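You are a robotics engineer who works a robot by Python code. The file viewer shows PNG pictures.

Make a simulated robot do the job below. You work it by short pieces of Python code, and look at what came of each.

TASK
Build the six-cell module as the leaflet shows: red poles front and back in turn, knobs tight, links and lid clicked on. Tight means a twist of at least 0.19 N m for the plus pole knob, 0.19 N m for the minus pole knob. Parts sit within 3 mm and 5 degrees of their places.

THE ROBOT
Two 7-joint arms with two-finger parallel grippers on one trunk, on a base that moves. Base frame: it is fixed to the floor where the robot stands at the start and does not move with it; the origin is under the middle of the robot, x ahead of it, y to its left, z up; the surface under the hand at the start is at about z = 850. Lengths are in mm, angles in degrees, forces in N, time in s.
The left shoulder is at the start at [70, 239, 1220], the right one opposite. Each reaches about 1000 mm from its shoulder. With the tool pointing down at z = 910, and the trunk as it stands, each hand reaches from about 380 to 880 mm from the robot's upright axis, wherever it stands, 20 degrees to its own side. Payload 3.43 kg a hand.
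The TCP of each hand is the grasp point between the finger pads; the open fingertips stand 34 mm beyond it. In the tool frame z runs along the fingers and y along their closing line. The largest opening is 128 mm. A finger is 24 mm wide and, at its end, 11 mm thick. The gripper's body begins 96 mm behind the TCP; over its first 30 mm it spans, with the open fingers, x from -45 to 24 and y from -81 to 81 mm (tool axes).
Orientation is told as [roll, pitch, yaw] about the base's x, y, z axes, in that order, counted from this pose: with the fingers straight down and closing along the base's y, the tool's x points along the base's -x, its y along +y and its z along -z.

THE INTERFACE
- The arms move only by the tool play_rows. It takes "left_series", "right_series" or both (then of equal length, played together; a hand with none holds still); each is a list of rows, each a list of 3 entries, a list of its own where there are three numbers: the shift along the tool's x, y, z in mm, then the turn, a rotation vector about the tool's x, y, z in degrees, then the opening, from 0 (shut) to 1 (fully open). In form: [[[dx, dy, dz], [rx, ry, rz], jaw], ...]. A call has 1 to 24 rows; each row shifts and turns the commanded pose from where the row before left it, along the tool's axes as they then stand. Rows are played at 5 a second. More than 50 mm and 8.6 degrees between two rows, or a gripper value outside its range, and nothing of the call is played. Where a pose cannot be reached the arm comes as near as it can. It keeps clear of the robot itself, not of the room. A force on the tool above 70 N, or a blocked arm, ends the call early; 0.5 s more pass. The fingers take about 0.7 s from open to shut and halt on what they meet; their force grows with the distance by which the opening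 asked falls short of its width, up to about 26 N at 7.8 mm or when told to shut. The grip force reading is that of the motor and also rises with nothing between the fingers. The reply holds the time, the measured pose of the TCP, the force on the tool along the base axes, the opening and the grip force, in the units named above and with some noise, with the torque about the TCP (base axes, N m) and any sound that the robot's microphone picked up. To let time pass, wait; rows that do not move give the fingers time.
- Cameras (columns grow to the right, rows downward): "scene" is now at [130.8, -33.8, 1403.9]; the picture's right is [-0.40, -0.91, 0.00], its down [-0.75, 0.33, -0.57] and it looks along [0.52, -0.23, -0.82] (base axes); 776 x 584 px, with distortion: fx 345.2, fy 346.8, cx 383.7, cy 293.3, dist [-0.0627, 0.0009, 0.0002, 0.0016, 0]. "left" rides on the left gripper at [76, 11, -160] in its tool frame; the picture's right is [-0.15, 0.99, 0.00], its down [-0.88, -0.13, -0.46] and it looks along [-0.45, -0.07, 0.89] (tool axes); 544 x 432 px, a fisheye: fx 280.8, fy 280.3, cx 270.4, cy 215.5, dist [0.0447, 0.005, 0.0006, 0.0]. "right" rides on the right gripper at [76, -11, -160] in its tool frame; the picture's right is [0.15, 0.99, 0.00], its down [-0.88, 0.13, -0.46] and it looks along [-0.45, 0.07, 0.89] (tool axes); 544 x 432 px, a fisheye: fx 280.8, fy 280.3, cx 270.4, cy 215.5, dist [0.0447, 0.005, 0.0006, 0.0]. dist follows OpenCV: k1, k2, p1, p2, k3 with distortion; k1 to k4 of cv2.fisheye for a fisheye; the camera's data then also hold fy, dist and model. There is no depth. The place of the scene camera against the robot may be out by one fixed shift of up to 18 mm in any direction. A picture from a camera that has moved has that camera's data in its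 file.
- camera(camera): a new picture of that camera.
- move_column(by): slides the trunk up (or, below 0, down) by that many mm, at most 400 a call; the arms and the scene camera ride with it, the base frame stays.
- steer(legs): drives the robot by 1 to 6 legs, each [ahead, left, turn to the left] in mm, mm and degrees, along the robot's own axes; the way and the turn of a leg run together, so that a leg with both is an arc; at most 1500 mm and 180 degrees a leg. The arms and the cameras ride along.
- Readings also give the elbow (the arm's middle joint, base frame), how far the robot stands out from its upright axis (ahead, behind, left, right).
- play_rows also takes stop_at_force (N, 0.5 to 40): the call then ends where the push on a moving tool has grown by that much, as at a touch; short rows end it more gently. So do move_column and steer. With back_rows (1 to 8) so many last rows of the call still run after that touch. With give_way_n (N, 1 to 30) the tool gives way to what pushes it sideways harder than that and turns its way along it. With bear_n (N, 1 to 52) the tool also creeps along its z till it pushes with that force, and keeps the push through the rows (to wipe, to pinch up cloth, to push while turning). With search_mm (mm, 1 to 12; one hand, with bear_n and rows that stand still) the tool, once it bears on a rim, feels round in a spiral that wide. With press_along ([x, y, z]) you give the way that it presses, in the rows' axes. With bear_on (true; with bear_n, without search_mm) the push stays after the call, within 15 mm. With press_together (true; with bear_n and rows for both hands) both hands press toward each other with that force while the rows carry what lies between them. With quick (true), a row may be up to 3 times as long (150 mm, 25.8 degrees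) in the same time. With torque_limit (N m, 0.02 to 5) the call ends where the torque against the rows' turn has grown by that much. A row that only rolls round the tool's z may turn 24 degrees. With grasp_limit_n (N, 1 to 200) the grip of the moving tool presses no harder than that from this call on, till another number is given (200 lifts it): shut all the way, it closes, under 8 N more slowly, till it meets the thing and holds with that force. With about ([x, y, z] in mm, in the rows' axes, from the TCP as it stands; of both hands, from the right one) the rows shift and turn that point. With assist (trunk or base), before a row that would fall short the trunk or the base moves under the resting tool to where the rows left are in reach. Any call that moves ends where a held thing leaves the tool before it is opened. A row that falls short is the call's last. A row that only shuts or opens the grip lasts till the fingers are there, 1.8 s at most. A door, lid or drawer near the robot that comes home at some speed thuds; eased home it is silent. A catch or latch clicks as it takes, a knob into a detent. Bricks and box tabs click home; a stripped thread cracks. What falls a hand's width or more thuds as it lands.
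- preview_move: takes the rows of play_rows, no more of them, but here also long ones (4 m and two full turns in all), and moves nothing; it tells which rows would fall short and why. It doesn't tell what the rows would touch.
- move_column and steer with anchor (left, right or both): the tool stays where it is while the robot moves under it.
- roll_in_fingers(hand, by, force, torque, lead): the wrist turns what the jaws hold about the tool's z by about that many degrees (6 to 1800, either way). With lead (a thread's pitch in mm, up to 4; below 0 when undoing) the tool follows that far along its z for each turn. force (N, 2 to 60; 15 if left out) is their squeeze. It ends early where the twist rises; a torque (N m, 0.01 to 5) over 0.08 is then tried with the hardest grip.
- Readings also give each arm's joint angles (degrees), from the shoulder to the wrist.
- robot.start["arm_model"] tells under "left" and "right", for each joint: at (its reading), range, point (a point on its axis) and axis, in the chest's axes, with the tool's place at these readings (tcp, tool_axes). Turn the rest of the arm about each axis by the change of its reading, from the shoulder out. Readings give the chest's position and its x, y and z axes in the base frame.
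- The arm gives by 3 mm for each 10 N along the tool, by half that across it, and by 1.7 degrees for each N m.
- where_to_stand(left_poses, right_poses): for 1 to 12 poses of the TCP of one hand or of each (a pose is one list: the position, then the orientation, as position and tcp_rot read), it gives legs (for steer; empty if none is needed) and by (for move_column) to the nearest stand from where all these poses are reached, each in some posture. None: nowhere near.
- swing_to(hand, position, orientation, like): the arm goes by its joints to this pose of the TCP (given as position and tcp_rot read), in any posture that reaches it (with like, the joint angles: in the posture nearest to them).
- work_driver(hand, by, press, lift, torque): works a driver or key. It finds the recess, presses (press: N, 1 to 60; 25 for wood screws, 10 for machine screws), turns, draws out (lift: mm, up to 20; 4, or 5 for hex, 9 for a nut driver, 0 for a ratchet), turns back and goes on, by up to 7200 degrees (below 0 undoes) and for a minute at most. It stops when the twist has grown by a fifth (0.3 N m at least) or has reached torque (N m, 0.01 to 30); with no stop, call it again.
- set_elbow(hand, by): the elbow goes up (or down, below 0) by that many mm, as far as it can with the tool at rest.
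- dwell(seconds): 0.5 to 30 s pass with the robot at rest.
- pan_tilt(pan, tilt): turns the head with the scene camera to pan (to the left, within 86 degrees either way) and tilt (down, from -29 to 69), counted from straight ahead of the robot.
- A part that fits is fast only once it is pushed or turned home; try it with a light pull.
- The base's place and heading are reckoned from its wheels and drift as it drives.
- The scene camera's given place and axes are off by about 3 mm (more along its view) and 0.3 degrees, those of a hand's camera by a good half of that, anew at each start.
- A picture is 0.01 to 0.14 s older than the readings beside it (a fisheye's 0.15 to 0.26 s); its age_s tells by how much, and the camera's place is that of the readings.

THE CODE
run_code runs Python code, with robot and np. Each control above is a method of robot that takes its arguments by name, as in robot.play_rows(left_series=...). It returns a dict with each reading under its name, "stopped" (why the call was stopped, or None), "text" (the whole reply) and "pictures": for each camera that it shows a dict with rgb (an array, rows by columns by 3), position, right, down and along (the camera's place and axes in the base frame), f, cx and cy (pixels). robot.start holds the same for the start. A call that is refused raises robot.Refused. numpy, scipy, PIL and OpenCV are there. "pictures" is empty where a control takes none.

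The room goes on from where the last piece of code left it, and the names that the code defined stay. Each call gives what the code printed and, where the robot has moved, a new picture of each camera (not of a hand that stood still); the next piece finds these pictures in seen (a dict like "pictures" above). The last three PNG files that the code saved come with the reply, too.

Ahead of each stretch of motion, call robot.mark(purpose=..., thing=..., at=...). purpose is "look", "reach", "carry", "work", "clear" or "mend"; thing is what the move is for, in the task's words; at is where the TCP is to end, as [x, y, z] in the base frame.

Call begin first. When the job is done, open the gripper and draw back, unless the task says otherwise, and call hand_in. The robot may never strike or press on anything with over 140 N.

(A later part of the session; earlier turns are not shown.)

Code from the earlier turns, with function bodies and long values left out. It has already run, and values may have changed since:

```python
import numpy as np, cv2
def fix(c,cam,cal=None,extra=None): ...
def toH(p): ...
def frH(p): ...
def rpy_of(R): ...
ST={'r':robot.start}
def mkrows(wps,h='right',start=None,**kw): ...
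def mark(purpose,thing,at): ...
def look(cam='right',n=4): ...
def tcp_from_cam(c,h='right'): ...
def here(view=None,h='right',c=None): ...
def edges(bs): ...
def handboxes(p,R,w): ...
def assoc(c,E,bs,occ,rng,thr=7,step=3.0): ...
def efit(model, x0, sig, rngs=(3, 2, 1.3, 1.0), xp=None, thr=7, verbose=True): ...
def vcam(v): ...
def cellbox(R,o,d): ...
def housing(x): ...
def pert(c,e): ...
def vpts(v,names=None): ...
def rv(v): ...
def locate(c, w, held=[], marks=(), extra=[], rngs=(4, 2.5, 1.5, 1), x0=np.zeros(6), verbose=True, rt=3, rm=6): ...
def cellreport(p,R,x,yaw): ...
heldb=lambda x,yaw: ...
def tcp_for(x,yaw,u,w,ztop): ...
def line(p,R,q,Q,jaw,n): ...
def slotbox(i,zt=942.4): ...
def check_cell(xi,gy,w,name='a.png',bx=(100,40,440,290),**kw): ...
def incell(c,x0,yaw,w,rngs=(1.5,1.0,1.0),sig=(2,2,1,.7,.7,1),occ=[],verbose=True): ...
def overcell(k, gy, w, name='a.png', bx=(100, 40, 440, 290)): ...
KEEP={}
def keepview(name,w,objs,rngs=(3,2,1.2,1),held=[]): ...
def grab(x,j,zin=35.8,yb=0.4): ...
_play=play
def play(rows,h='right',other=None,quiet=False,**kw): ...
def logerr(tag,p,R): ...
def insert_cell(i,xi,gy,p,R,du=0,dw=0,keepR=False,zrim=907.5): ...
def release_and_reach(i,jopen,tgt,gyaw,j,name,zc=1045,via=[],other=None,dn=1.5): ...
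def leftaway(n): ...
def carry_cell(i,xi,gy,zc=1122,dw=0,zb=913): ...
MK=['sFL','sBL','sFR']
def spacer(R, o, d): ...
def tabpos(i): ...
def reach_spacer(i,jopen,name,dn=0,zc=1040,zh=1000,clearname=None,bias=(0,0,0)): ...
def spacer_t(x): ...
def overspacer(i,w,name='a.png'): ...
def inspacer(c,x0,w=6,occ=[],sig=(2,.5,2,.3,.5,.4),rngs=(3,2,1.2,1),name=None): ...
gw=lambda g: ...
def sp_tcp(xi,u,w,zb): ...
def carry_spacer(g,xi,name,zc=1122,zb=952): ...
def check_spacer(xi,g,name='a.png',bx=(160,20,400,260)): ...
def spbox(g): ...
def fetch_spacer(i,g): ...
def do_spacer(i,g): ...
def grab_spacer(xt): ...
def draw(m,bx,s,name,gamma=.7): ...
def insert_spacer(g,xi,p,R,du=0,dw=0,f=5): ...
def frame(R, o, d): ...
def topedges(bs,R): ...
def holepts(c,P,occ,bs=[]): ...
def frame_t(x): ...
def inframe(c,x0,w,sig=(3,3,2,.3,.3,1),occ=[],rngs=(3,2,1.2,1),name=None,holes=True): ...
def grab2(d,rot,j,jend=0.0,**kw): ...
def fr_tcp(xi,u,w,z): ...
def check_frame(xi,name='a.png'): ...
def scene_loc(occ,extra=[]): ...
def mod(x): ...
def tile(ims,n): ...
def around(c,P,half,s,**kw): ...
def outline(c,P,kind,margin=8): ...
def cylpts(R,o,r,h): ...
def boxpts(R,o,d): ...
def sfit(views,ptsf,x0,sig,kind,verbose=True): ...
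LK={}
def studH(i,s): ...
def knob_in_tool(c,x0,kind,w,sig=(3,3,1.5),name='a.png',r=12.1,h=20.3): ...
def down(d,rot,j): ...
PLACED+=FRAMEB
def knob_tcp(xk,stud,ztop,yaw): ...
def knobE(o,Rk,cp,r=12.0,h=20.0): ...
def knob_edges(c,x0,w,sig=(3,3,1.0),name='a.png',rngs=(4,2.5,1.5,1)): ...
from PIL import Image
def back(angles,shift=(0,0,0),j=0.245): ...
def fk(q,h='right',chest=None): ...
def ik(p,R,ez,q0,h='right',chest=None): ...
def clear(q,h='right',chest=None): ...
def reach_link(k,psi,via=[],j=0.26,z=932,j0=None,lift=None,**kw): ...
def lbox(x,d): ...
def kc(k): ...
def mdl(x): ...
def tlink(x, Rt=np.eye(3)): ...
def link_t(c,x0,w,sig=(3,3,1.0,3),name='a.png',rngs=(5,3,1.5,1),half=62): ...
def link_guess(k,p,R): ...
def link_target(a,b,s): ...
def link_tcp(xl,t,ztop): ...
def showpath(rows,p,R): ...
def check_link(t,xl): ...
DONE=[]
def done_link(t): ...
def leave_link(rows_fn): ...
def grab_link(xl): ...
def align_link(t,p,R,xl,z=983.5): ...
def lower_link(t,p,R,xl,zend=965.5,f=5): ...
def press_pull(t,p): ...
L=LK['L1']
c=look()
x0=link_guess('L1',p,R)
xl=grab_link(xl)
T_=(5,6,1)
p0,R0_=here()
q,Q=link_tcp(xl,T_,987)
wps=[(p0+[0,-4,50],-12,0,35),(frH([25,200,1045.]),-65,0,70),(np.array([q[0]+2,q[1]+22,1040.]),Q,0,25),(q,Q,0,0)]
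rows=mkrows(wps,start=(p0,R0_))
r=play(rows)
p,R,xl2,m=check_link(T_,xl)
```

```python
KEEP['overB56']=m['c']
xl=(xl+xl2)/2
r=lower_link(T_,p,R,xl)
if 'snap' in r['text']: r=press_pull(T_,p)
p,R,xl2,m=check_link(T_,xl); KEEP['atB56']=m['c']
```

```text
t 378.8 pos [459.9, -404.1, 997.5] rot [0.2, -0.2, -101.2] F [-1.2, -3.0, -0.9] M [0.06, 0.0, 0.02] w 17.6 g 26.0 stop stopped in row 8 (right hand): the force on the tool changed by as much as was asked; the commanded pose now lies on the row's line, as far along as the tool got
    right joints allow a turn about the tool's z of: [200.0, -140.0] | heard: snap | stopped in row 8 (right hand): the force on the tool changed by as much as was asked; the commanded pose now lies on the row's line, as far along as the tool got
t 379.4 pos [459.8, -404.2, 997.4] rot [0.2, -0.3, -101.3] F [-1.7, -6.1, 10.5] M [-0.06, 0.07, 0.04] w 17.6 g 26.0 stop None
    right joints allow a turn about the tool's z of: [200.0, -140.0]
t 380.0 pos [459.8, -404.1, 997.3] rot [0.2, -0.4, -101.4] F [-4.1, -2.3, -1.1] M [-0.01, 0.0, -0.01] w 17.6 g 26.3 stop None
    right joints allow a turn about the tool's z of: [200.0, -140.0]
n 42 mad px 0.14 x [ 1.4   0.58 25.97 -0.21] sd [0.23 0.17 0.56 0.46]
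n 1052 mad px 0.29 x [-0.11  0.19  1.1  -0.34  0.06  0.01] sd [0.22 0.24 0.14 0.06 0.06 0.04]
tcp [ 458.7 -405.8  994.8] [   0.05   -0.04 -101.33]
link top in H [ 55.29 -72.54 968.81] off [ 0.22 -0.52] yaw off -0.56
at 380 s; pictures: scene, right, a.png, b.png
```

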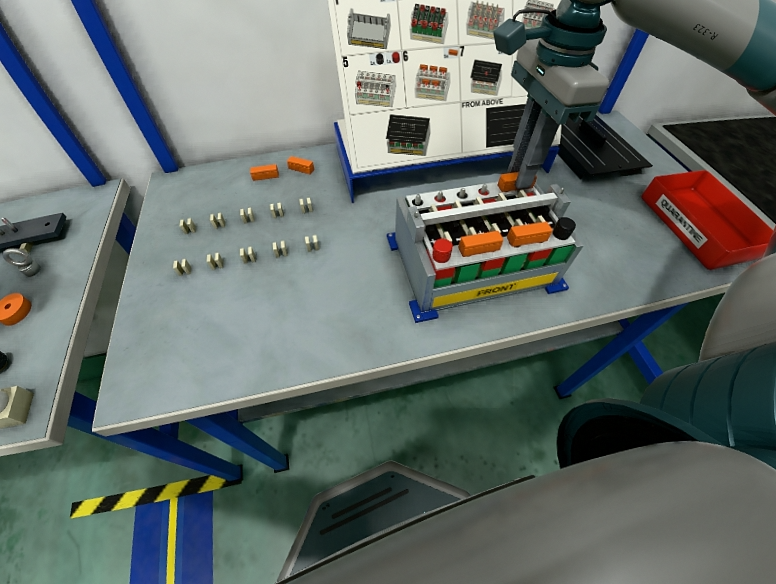

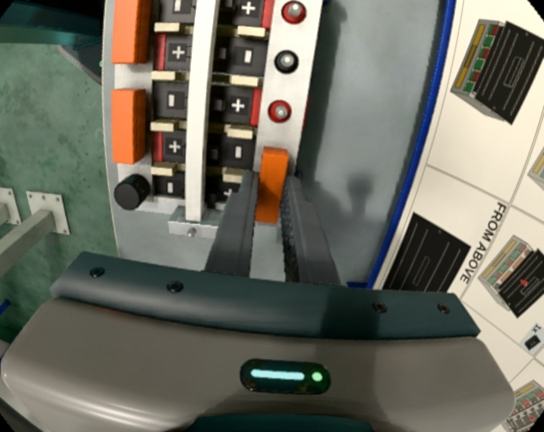

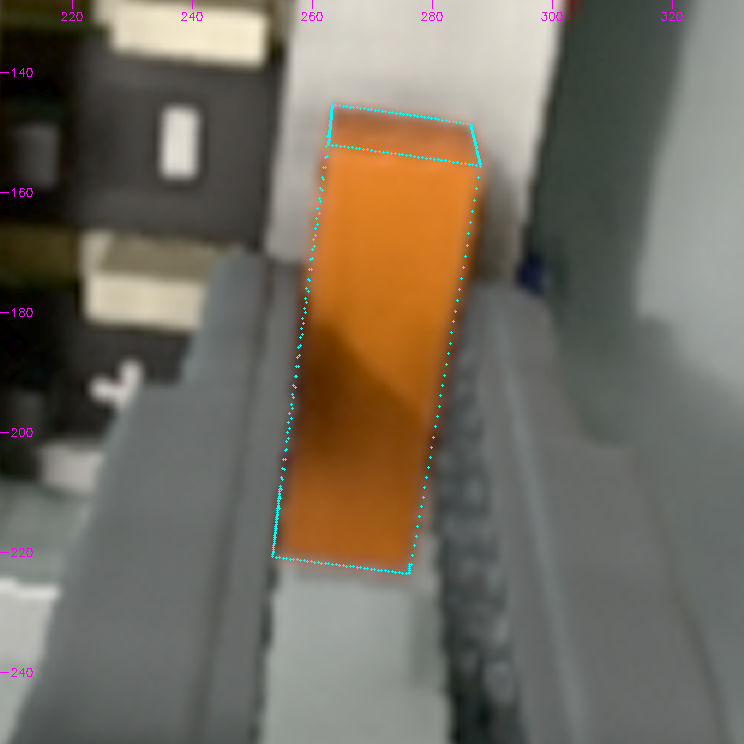

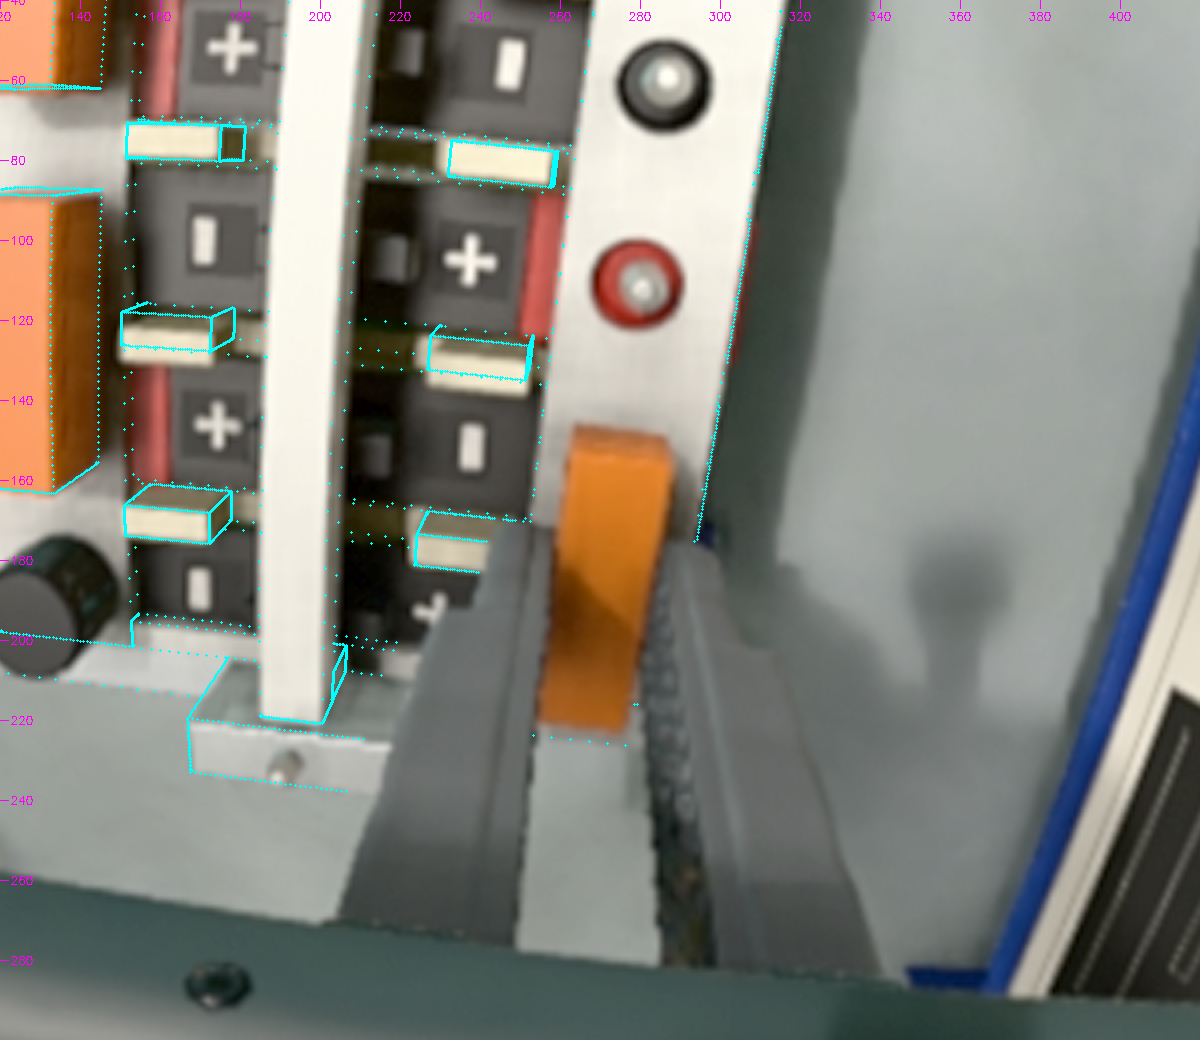

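```python
r=play([[[0,0,-2.5],[0,0,0],0.0]])
for b in PLACED: print(toH(b[1]).round(1),b[2].round(1))
```

```text
t 380.6 pos [460.0, -404.1, 997.4] rot [0.1, -0.4, -101.4] F [-2.4, 0.0, -3.9] M [0.04, -0.04, -0.03] w 17.6 g 25.5 stop None
    right joints allow a turn about the tool's z of: [200.0, -140.0] | heard: pop
[  0.   90.  899.2] [74.2 13.5 44. ]
[  0.   54.  899.2] [74.2 13.5 44. ]
[  0.   18.  899.2] [74.2 13.5 44. ]
[ -0.  -18.  899.2] [74.2 13.5 44. ]
[ -0.  -54.  899.2] [74.2 13.5 44. ]
[ -0.  -90.  899.2] [74.2 13.5 44. ]
[ -0.   72.  898.4] [67.2  3.2 43.2]
[ 29.1  72.  948.8] [8.8 3.2 7.2]
[-29.1  72.  948.8] [8.8 3.2 7.2]
[ -0.   36.  898.4] [67.2  3.2 43.2]
[ 29.1  36.  948.8] [8.8 3.2 7.2]
[-29.1  36.  948.8] [8.8 3.2 7.2]
[  0.    0.  898.4] [67.2  3.2 43.2]
[ 29.1  -0.  948.8] [8.8 3.2 7.2]
[-29.1   0.  948.8] [8.8 3.2 7.2]
[ -0.5 -34.6 897.4] [67.2  3.2 43.2]
[ 28.6 -34.6 947.6] [8.8 3.2 7.2]
[-29.6 -34.6 947.6] [8.8 3.2 7.2]
[  0.  -72.  898.4] [67.2  3.2 43.2]
[ 29.1 -72.  948.8] [8.8 3.2 7.2]
[-29.1 -72.  948.8] [8.8 3.2 7.2]
[  0.1  -0.5 965.6] [  6.1 103.    5. ]
[-56.9  -0.5 945.6] [ 16. 103.   2.]
[   0.1 -100.5  945.6] [41.  3.  2.]
[   0.1 -100.5  954.1] [6.  3.  6.5]
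[ 57.1  -0.5 945.6] [ 16. 103.   2.]
[  0.1  99.5 945.6] [41.  3.  2.]
[  0.1  99.5 954.1] [6.  3.  6.5]
at 381 s; pictures: scene
```

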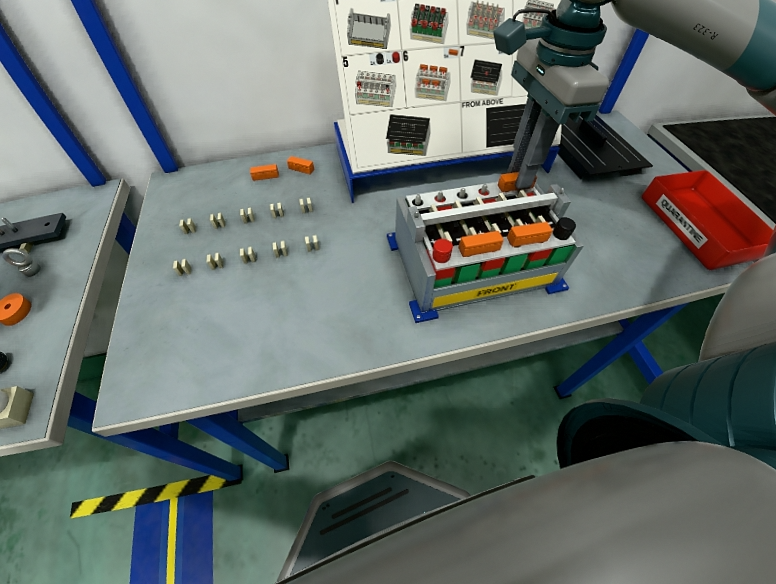

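```python
print(r['text'])
c=look(); w=18.6
x5=link_t(c,np.r_[xl,0],w,sig=(1,1,.7,1,3),rngs=(3,2,1.2,1))
p,R,m=locate(c,w,[tlink(x5)],MK,extra=DONE); print(p,rpy_of(R),toH(p+R@x5[:3]))
d=np.abs(c['rgb'].astype(float)-KEEP['atB56']['rgb'].astype(float)); print(d.mean())
im=np.concatenate([KEEP['atB56']['rgb'][120:260,210:330],c['rgb'][120:260,210:330]],1)
Image.fromarray(im).resize((1440,840),Image.BICUBIC).save('b.png')
s=look('scene'); sc=fix(s,'scene'); around(sc,frH([55,-72,960]),40,12,name='c.png')
```

```text
time: 380.6
left_position: [561.7, 466.7, 1078.7]
left_tcp_rot: [0.1, 0.1, 0.0]
left_wrist_force: [0.3, -0.2, -0.1]
left_moment: [-0.02, 0.0, 0.01]
left_width: 127.8
left_grip_force: 0.0
left_joint angles: [112.2, 63.4, -89.4, 93.7, 101.6, -109.5, 32.3]
left_elbow: [274.0, 606.5, 1197.0]
right_position: [460.0, -404.1, 997.4]
right_tcp_rot: [0.1, -0.4, -101.4]
right_wrist_force: [-2.4, 0.0, -3.9]
right_moment: [0.04, -0.04, -0.03]
right_width: 17.6
right_grip_force: 25.5
right_joint angles: [102.5, 72.2, -83.9, 121.9, -77.4, 103.4, -27.4]
right_elbow: [228.8, -636.7, 1149.4]
right joints allow a turn about the tool's z of: [200.0, -140.0]
trunk travel left (down, up): [-593.0, 347.0]
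robot x, y, heading: [-3.1, 2.1, -0.0]
stands out: [617.0, 299.0, 679.0, 713.0]
chest position: [3.8, 0.1, 1111.8]
chest axes: [[1.0, 0.0, -0.0031], [0.0, 1.0, 0.0006], [0.0031, -0.0006, 1.0]]
head pan, tilt: [-23.8, 55.3]
heard: pop
n 40 mad px 0.16 x [ 1.3   0.53 25.86 -0.3   0.64] sd [0.27 0.18 0.57 0.47 0.98]
n 1075 mad px 0.3 x [-0.33 -0.1   1.21 -0.25  0.04  0.02] sd [0.22 0.22 0.13 0.06 0.06 0.04]
[ 458.77001524 -405.77023939  994.84170474] [  -0.01971489   -0.12701129 -101.333171  ] [ 55.25533634 -72.62558018 968.97815462]
1.2460426879084967
at 381 s; pictures: a.png, b.png, c.png
```

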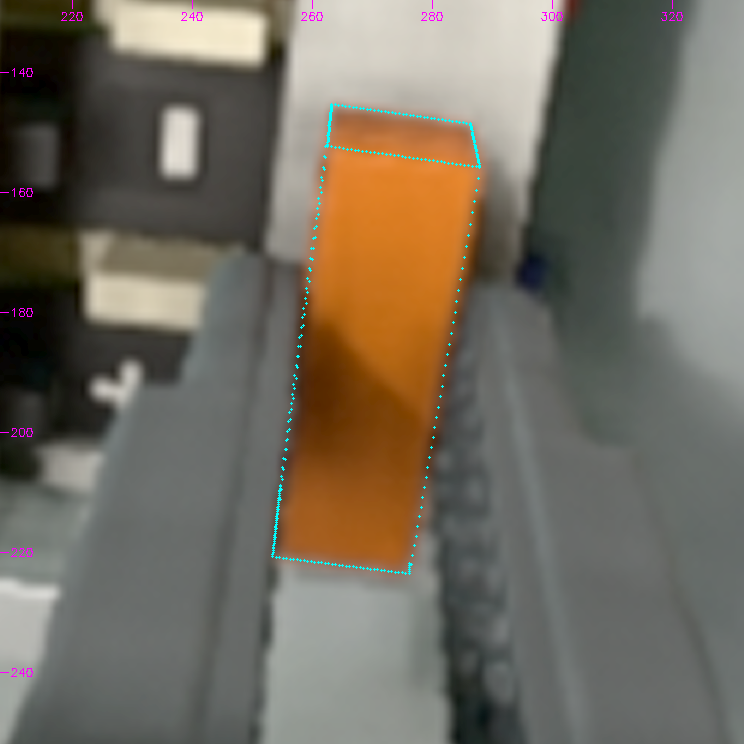

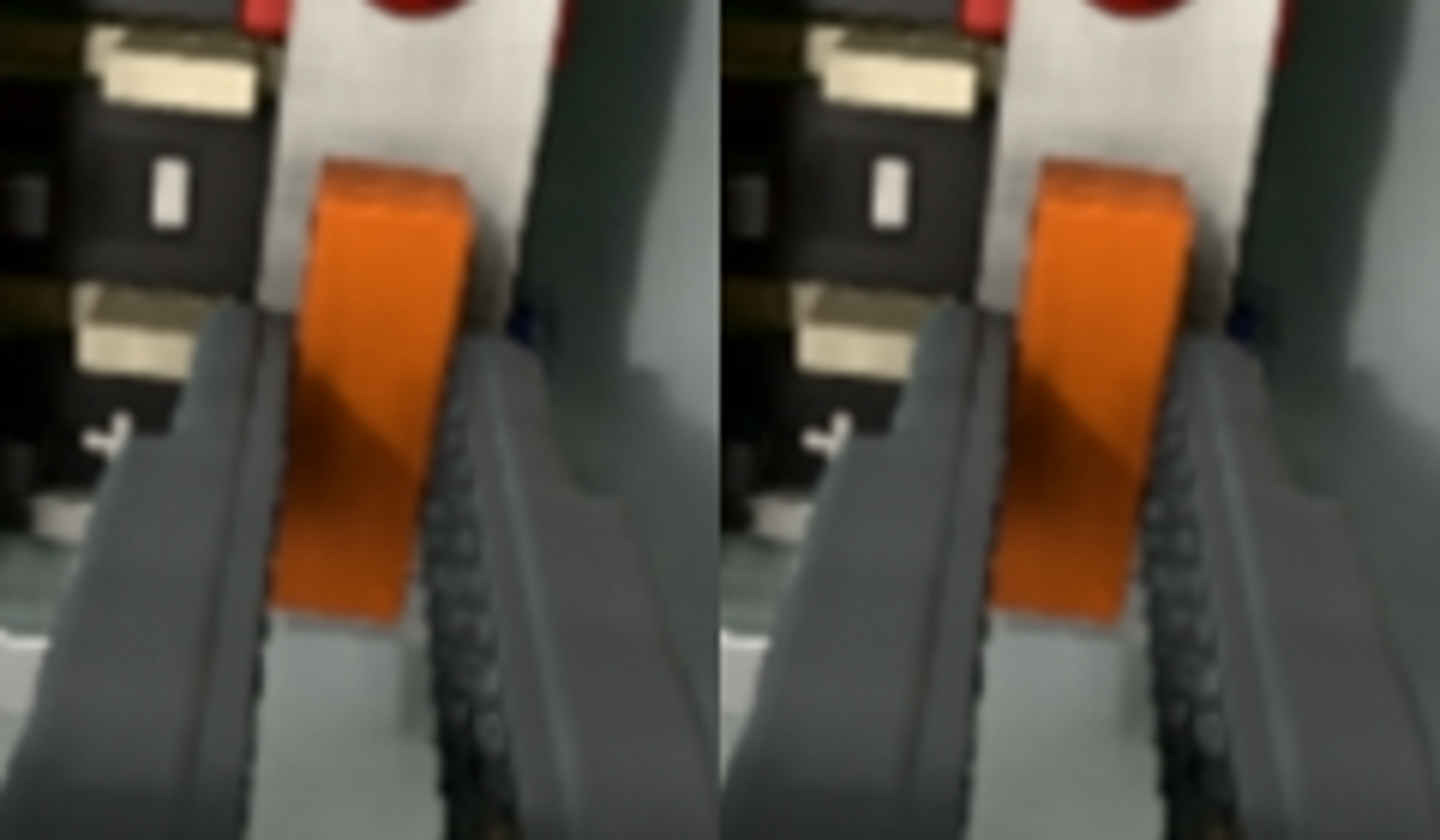

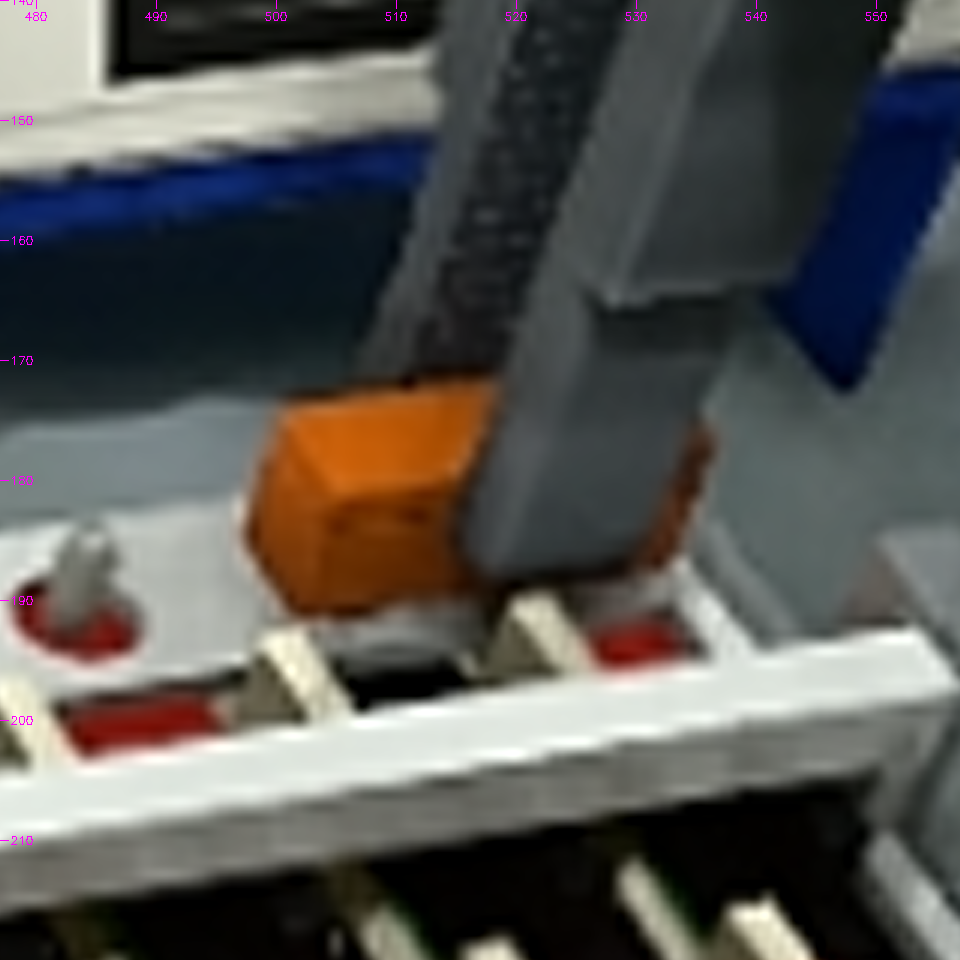

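```python
mark('mend','link',[p[0],p[1],1008])
dz=R.T@np.array([0,0,1.])
r=play([[(dz*a).tolist(),[0,0,0],0.0] for a in (1.5,2,2.5,3,3)],stop_at_force=7)
p,R,xl2,m=check_link(T_,xl)
```

```text
t 382.3 pos [460.4, -404.3, 1012.8] rot [0.2, -0.3, -101.3] F [-1.0, 0.6, -0.7] M [-0.01, -0.02, 0.0] w 17.6 g 25.9 stop None
    right joints allow a turn about the tool's z of: [200.0, -140.0]
n 37 mad px 0.16 x [ 1.5   0.57 25.97 -0.28] sd [0.26 0.14 0.55 0.42]
n 1106 mad px 0.28 x [-0.43  1.65  1.2  -0.19 -0.13  0.03] sd [0.22 0.25 0.14 0.06 0.05 0.03]
tcp [ 459.4 -405.2 1010.7] [   0.2    -0.02 -101.3 ]
link top in H [ 55.93 -71.74 984.69] off [0.86 0.28] yaw off -0.46
at 382 s; pictures: scene, right, a.png, b.png
```

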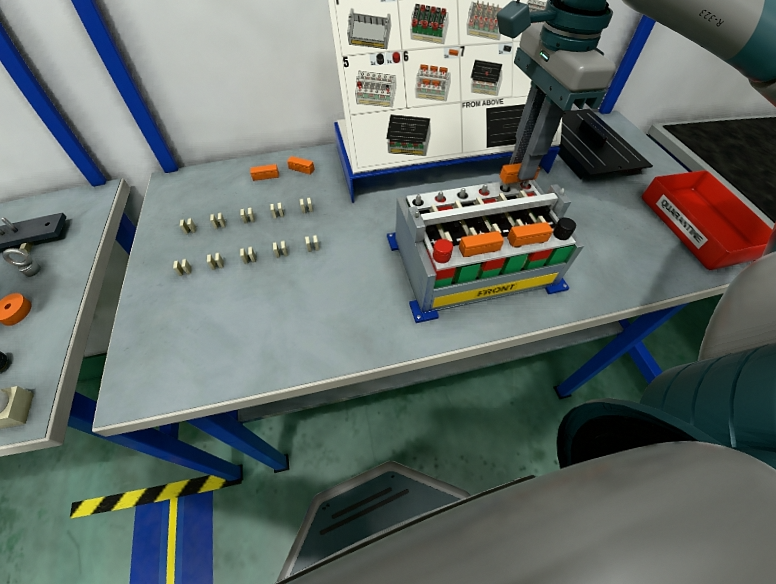

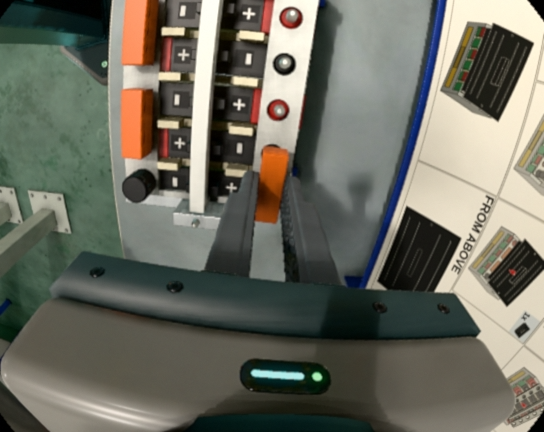

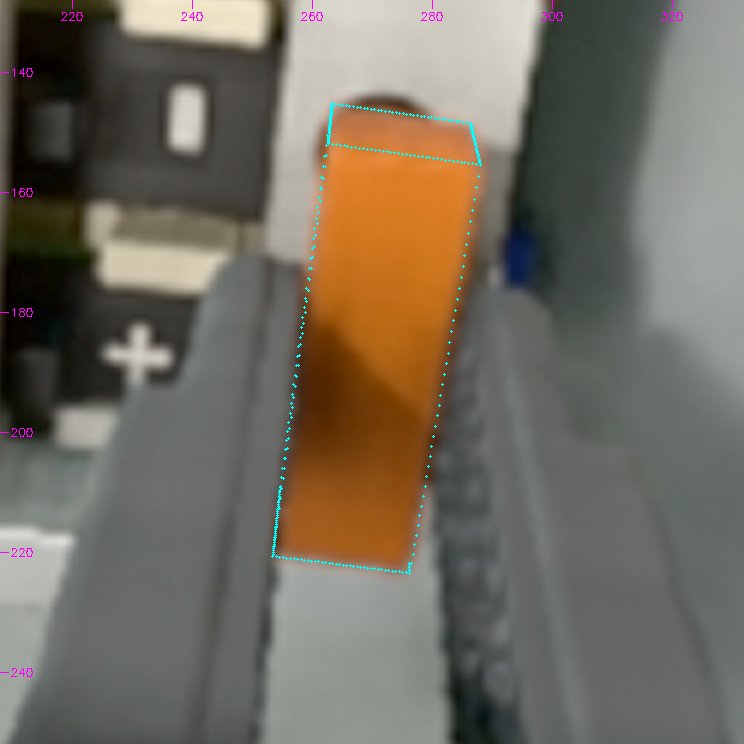

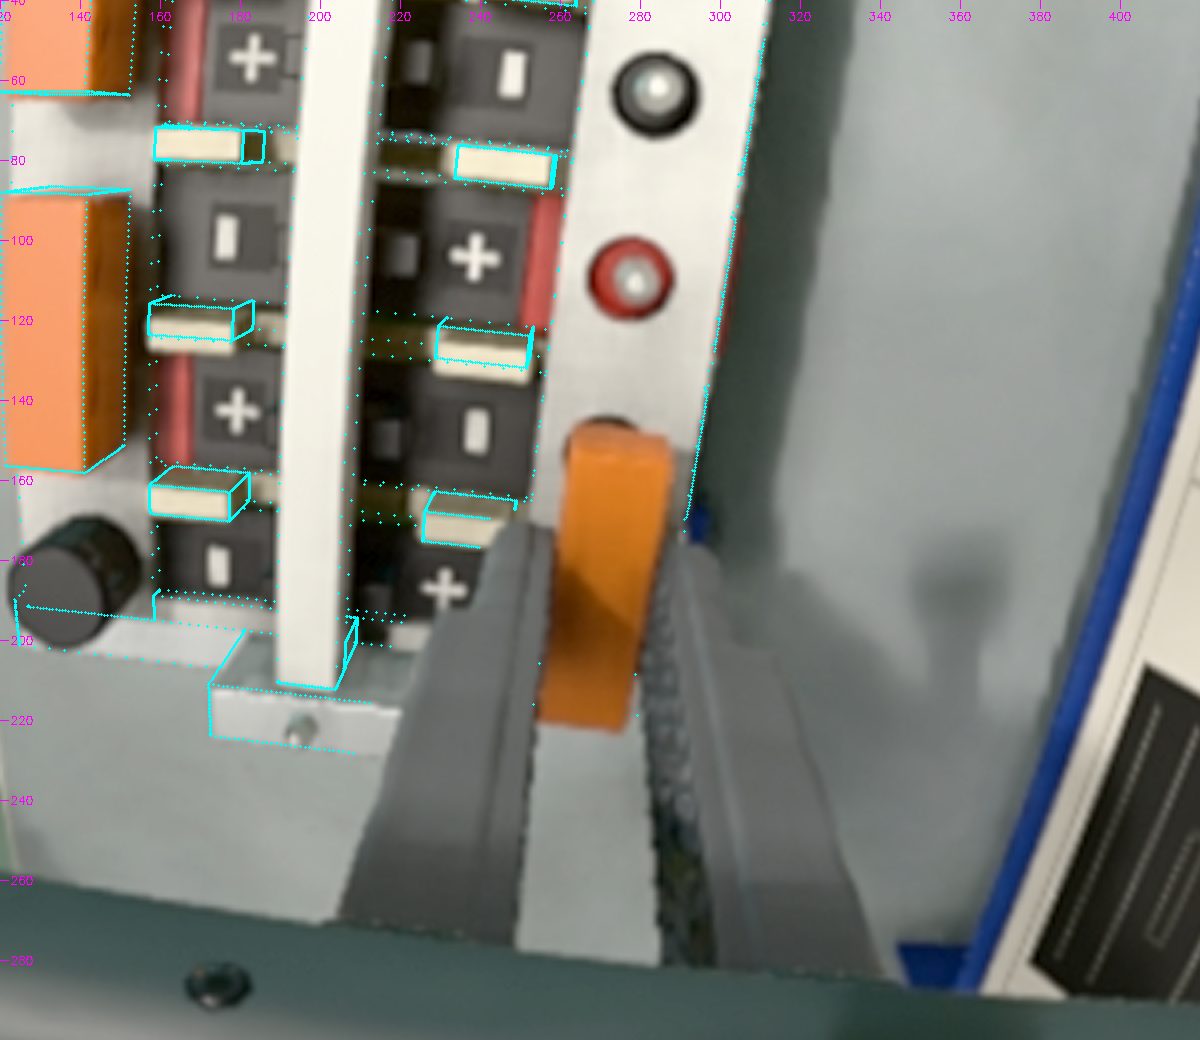

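```python
SOUNDS=[]
_pr=robot.play_rows
def play(rows,h='right',other=None,quiet=False,**kw):
    r=_play(rows,h,other,False,**kw)
    SOUNDS.extend((r['time'],l) for l in r['text'].split('\n') if l.startswith('heard'))
    return r
xl=np.array([1.45,0.58,25.95,-0.3])
r=lower_link(T_,p,R,xl)
if 'snap' in r['text']:
    mark('work','link',[p[0],p[1],996])
    r=play([[[0,0,3.0],[0,0,0],0.0]]*3+[[[0,0,0],[0,0,0],0.0]]*2)
p,R,xl2,m=check_link(T_,xl)
```

```text
t 384.3 pos [457.4, -405.6, 996.9] rot [0.1, -0.3, -100.8] F [-0.9, -1.5, -0.9] M [0.01, -0.03, 0.0] w 17.6 g 26.0 stop stopped in row 7 (right hand): the force on the tool changed by as much as was asked; the commanded pose now lies on the row's line, as far along as the tool got
    right joints allow a turn about the tool's z of: [200.0, -140.0] | heard: snap | stopped in row 7 (right hand): the force on the tool changed by as much as was asked; the commanded pose now lies on the row's line, as far along as the tool got
t 385.4 pos [457.3, -405.6, 996.8] rot [0.3, -0.6, -100.9] F [-1.3, -3.3, 19.0] M [-0.1, 0.09, 0.03] w 17.6 g 26.7 stop None
    right joints allow a turn about the tool's z of: [200.0, -140.0]
n 41 mad px 0.17 x [ 1.38  0.54 25.97 -0.27] sd [0.23 0.18 0.56 0.47]
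n 1086 mad px 0.3 x [-0.15  0.32  0.55 -0.24  0.01  0.02] sd [0.22 0.22 0.13 0.06 0.06 0.04]
tcp [ 458.6 -405.8  994.6] [   0.13   -0.18 -100.89]
link top in H [ 55.2  -72.61 968.65] off [ 0.13 -0.59] yaw off -0.06
at 385 s; pictures: scene, right, a.png, b.png
```

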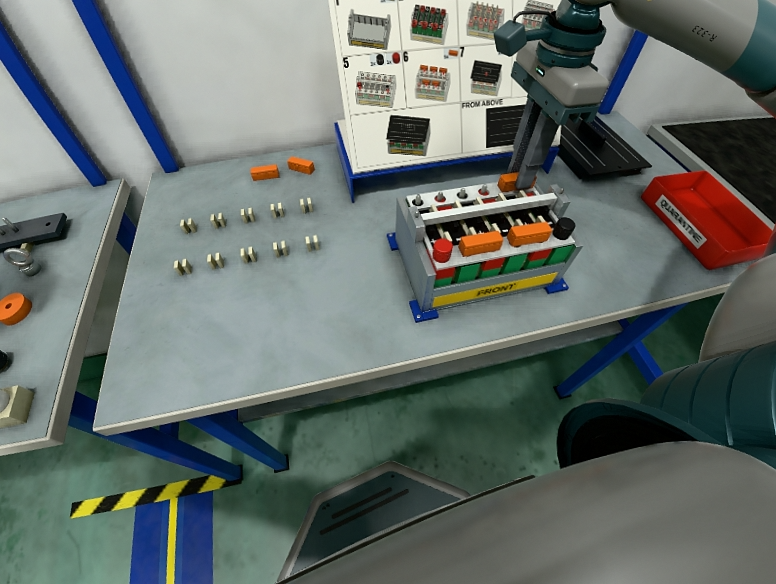

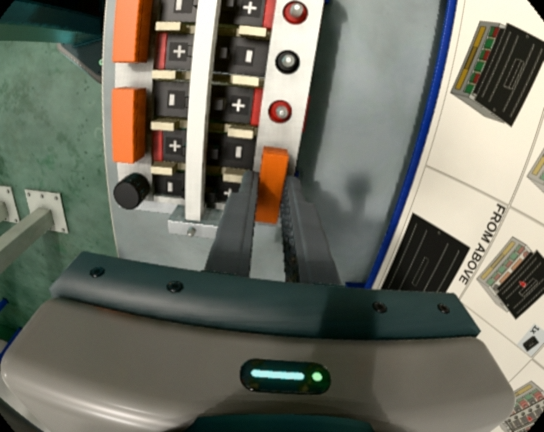

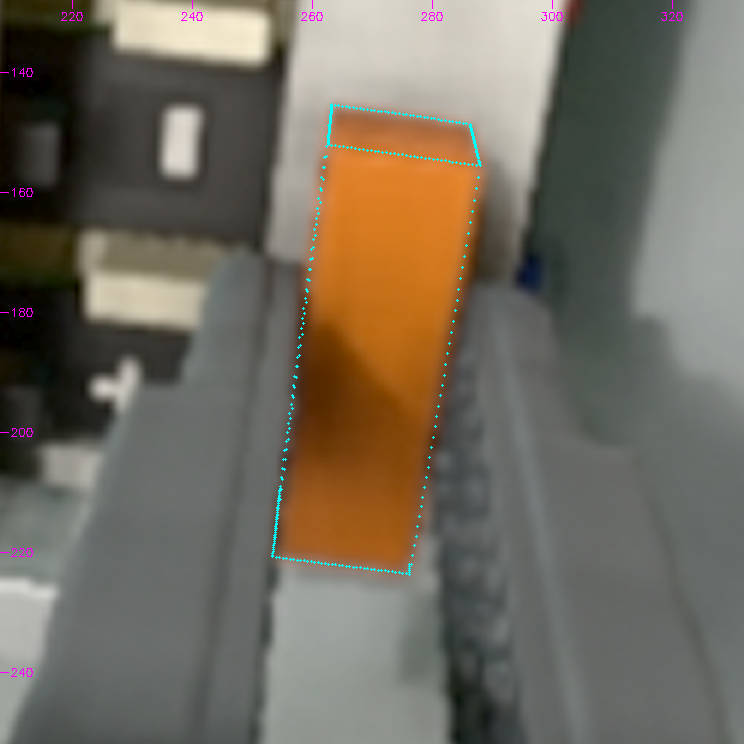

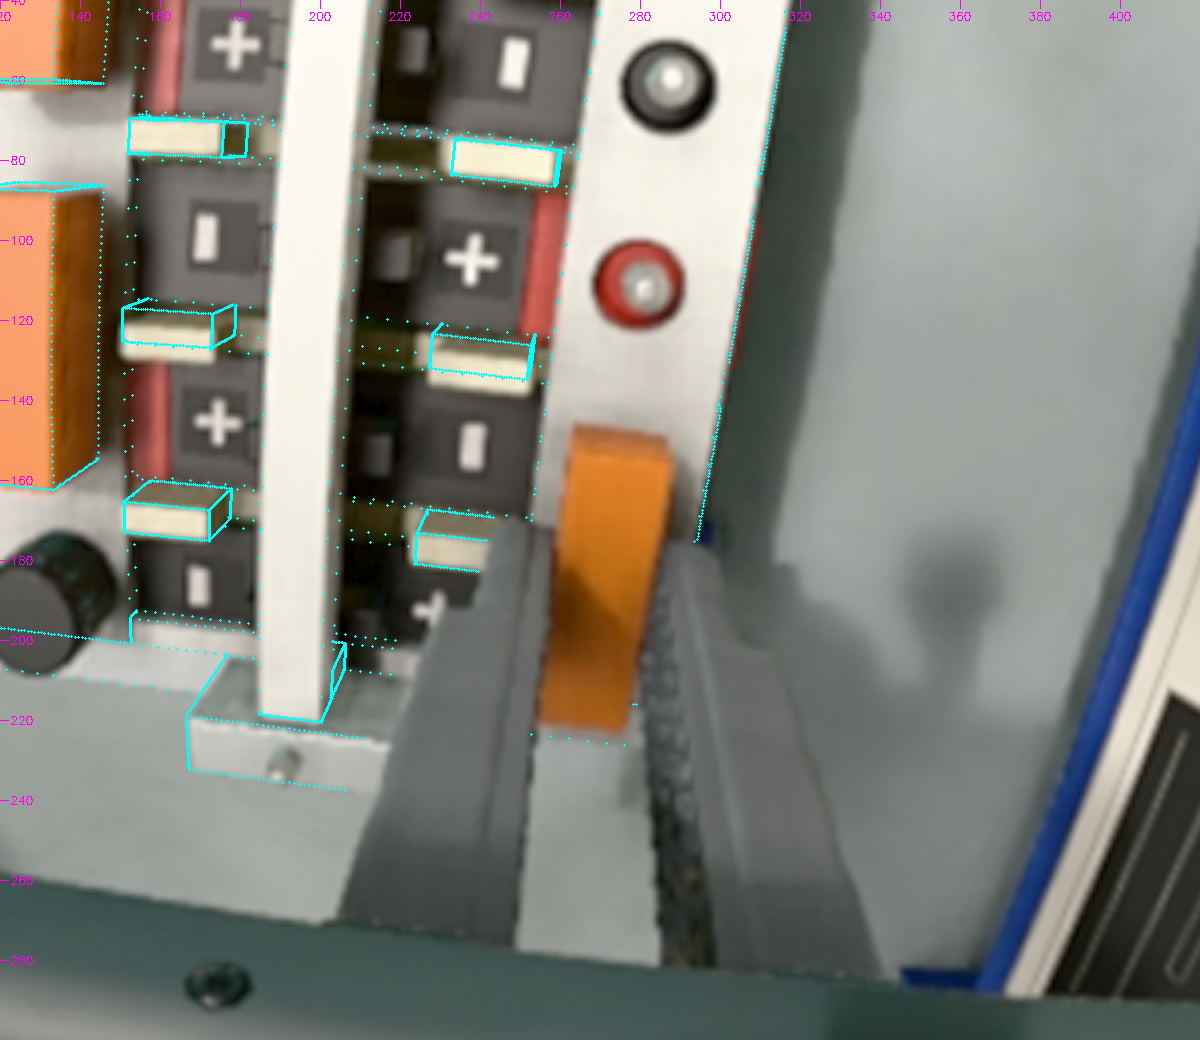

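```python
r=play([[[0,0,-a],[0,0,0],0.0] for a in (4.5,4.5,1.5,1.0)]+[[[0,0,0],[0,0,0],0.0]]*3)
print(r.get('right_mean force'))
```

```text
t 387.1 pos [458.3, -404.0, 1000.5] rot [0.2, -0.3, -100.7] F [1.2, -0.8, 0.1] M [0.0, -0.09, 0.05] w 17.6 g 25.9 stop None
    right joints allow a turn about the tool's z of: [200.0, -140.0] | heard: pop
[1.6, -0.49, -1.71]
at 387 s; pictures: scene, right
```

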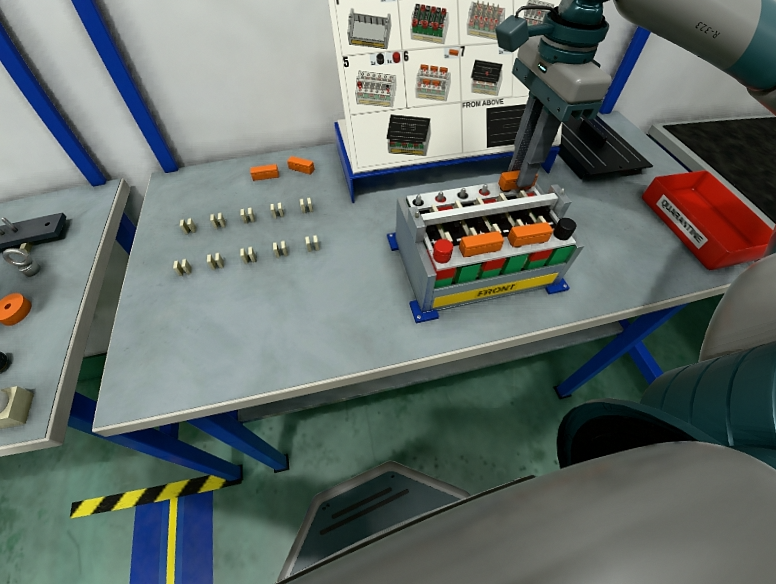

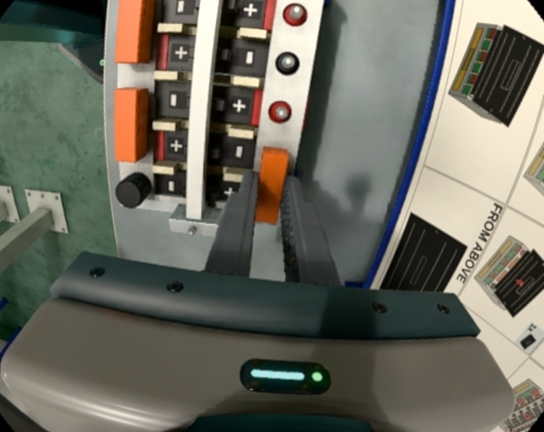

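```python
mark('mend','link',[p[0],p[1],1008])
dz=R.T@np.array([0,0,1.])
r=play([[(dz*a).tolist(),[0,0,0],0.0] for a in (5,5.5)])
p,R,xl2,m=check_link(T_,xl)
r=lower_link(T_,p,R,xl)
p,R,xl2,m=check_link(T_,xl)
```

```text
t 387.9 pos [460.3, -404.4, 1011.5] rot [0.1, -0.3, -100.8] F [0.1, -0.2, -1.2] M [0.02, -0.02, 0.0] w 17.6 g 25.9 stop None
    right joints allow a turn about the tool's z of: [200.0, -140.0]
n 36 mad px 0.17 x [ 1.65  0.49 25.74 -0.43] sd [0.25 0.16 0.54 0.41]
n 1102 mad px 0.29 x [-0.43  0.57  3.21 -0.13 -0.04 -0.  ] sd [0.21 0.24 0.14 0.06 0.05 0.03]
tcp [ 458.3 -405.9 1008.6] [   0.03   -0.18 -100.82]
link top in H [ 54.81 -72.48 982.82] off [-0.26 -0.46] yaw off 0.17
t 390.0 pos [459.5, -403.6, 997.9] rot [0.3, -0.3, -100.8] F [-1.6, -3.4, -2.1] M [-0.12, -0.03, 0.01] w 17.6 g 25.6 stop stopped in row 7 (right hand): the force on the tool changed by as much as was asked; the commanded pose now lies on the row's line, as far along as the tool got
    right joints allow a turn about the tool's z of: [200.0, -140.0] | heard: snap | stopped in row 7 (right hand): the force on the tool changed by as much as was asked; the commanded pose now lies on the row's line, as far along as the tool got
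n 39 mad px 0.13 x [ 1.4   0.53 25.93 -0.48] sd [0.23 0.18 0.56 0.47]
n 1058 mad px 0.29 x [ 0.69  1.06  1.   -0.33  0.05  0.13] sd [0.22 0.23 0.14 0.06 0.06 0.04]
tcp [ 458.7 -405.9  994.7] [   0.12    0.08 -100.79]
link top in H [ 55.25 -72.57 968.8 ] off [ 0.18 -0.56] yaw off 0.25
at 390 s; pictures: scene, right, a.png, b.png
```

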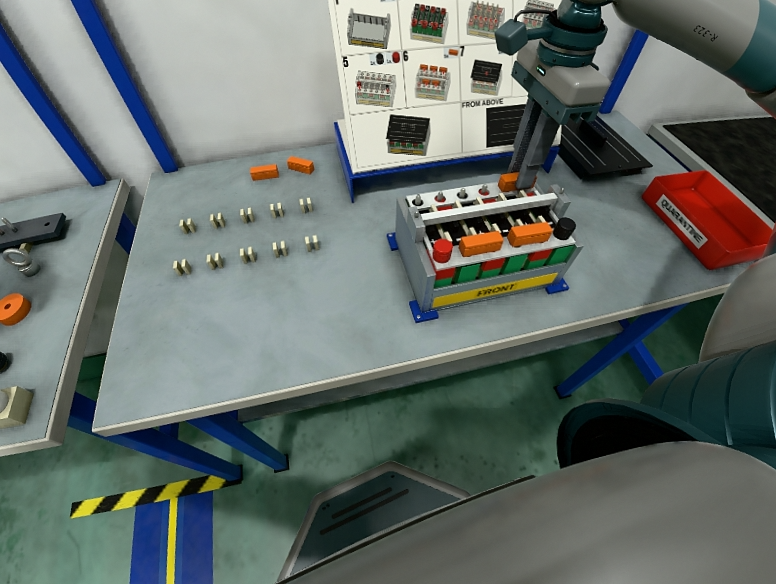

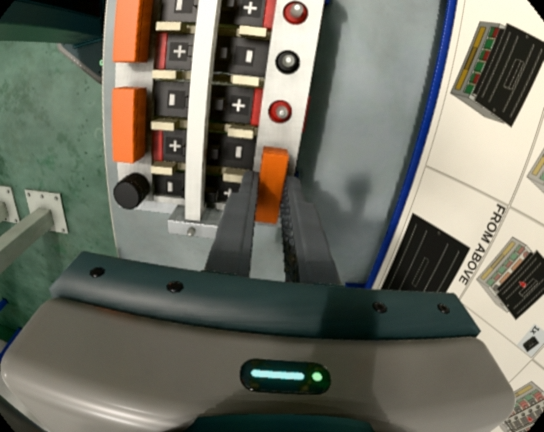

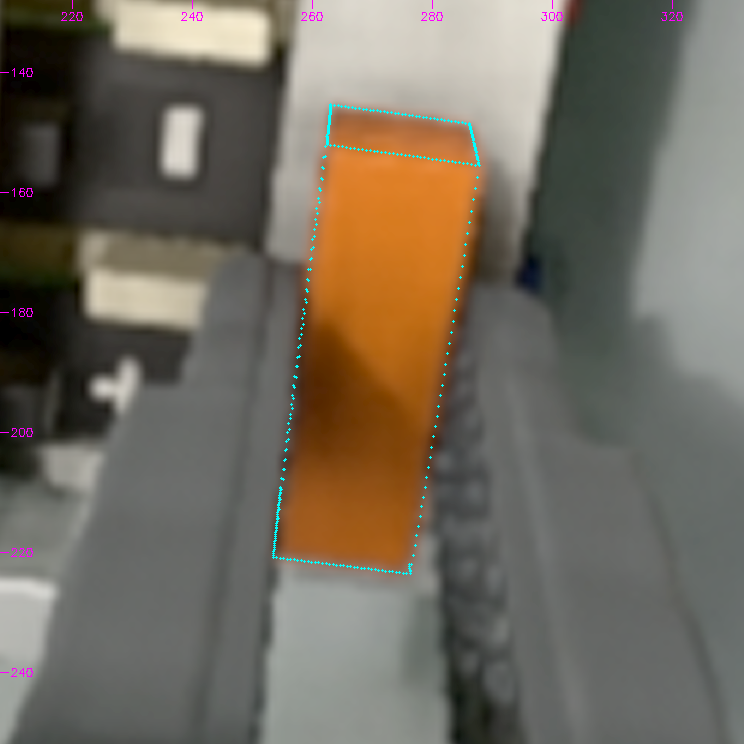

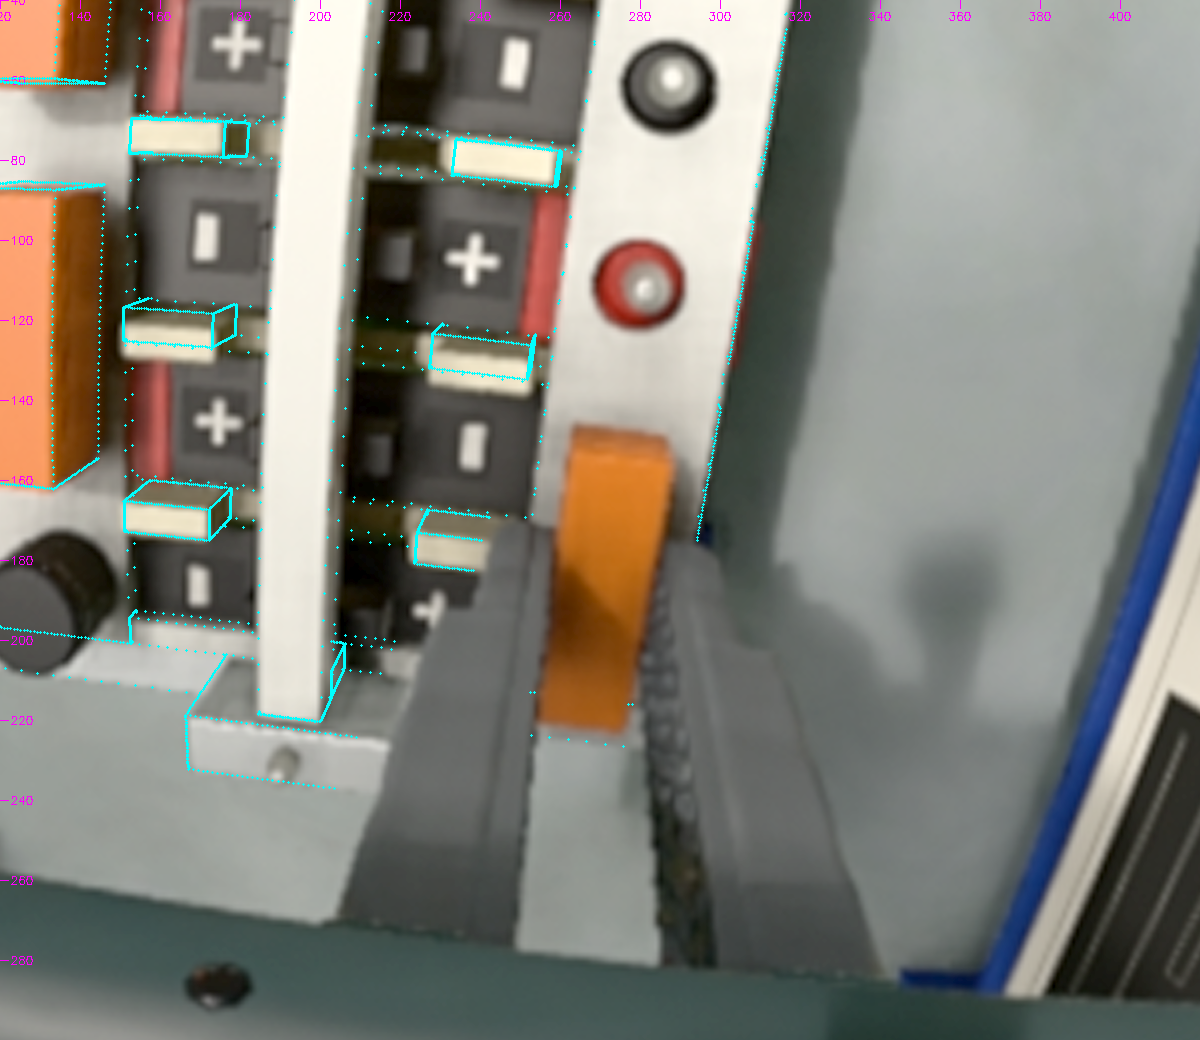

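```python
mark('work','link',[p[0],p[1],996])
r=play([[[0,0,-0.5],[0,0,0],0.0]]+[[[0,0,0],[0,0,0],0.0]]*3)
print(r.get('right_mean force'))
if 'pop' not in r['text']:
    mark('clear','link',[p[0],p[1],1035]); r=play([[[0,0,0.8],[0,0,0],0.21]])
print(SOUNDS)
```

```text
t 390.8 pos [459.4, -403.6, 997.9] rot [0.3, -0.3, -100.8] F [2.5, -3.9, -1.4] M [-0.1, -0.02, 0.04] w 17.6 g 26.2 stop None
    right joints allow a turn about the tool's z of: [200.0, -140.0]
[0.62, -3.77, -2.45]
t 392.3 pos [459.0, -403.8, 996.8] rot [-0.2, -0.2, -100.7] F [-0.4, -0.2, 0.0] M [-0.04, -0.05, -0.01] w 26.6 g 0.1 stop None
    right joints allow a turn about the tool's z of: [200.0, -140.0]
[(384.3, 'heard: snap'), (387.1, 'heard: pop'), (390.0, 'heard: snap')]
at 392 s; pictures: scene, right
```

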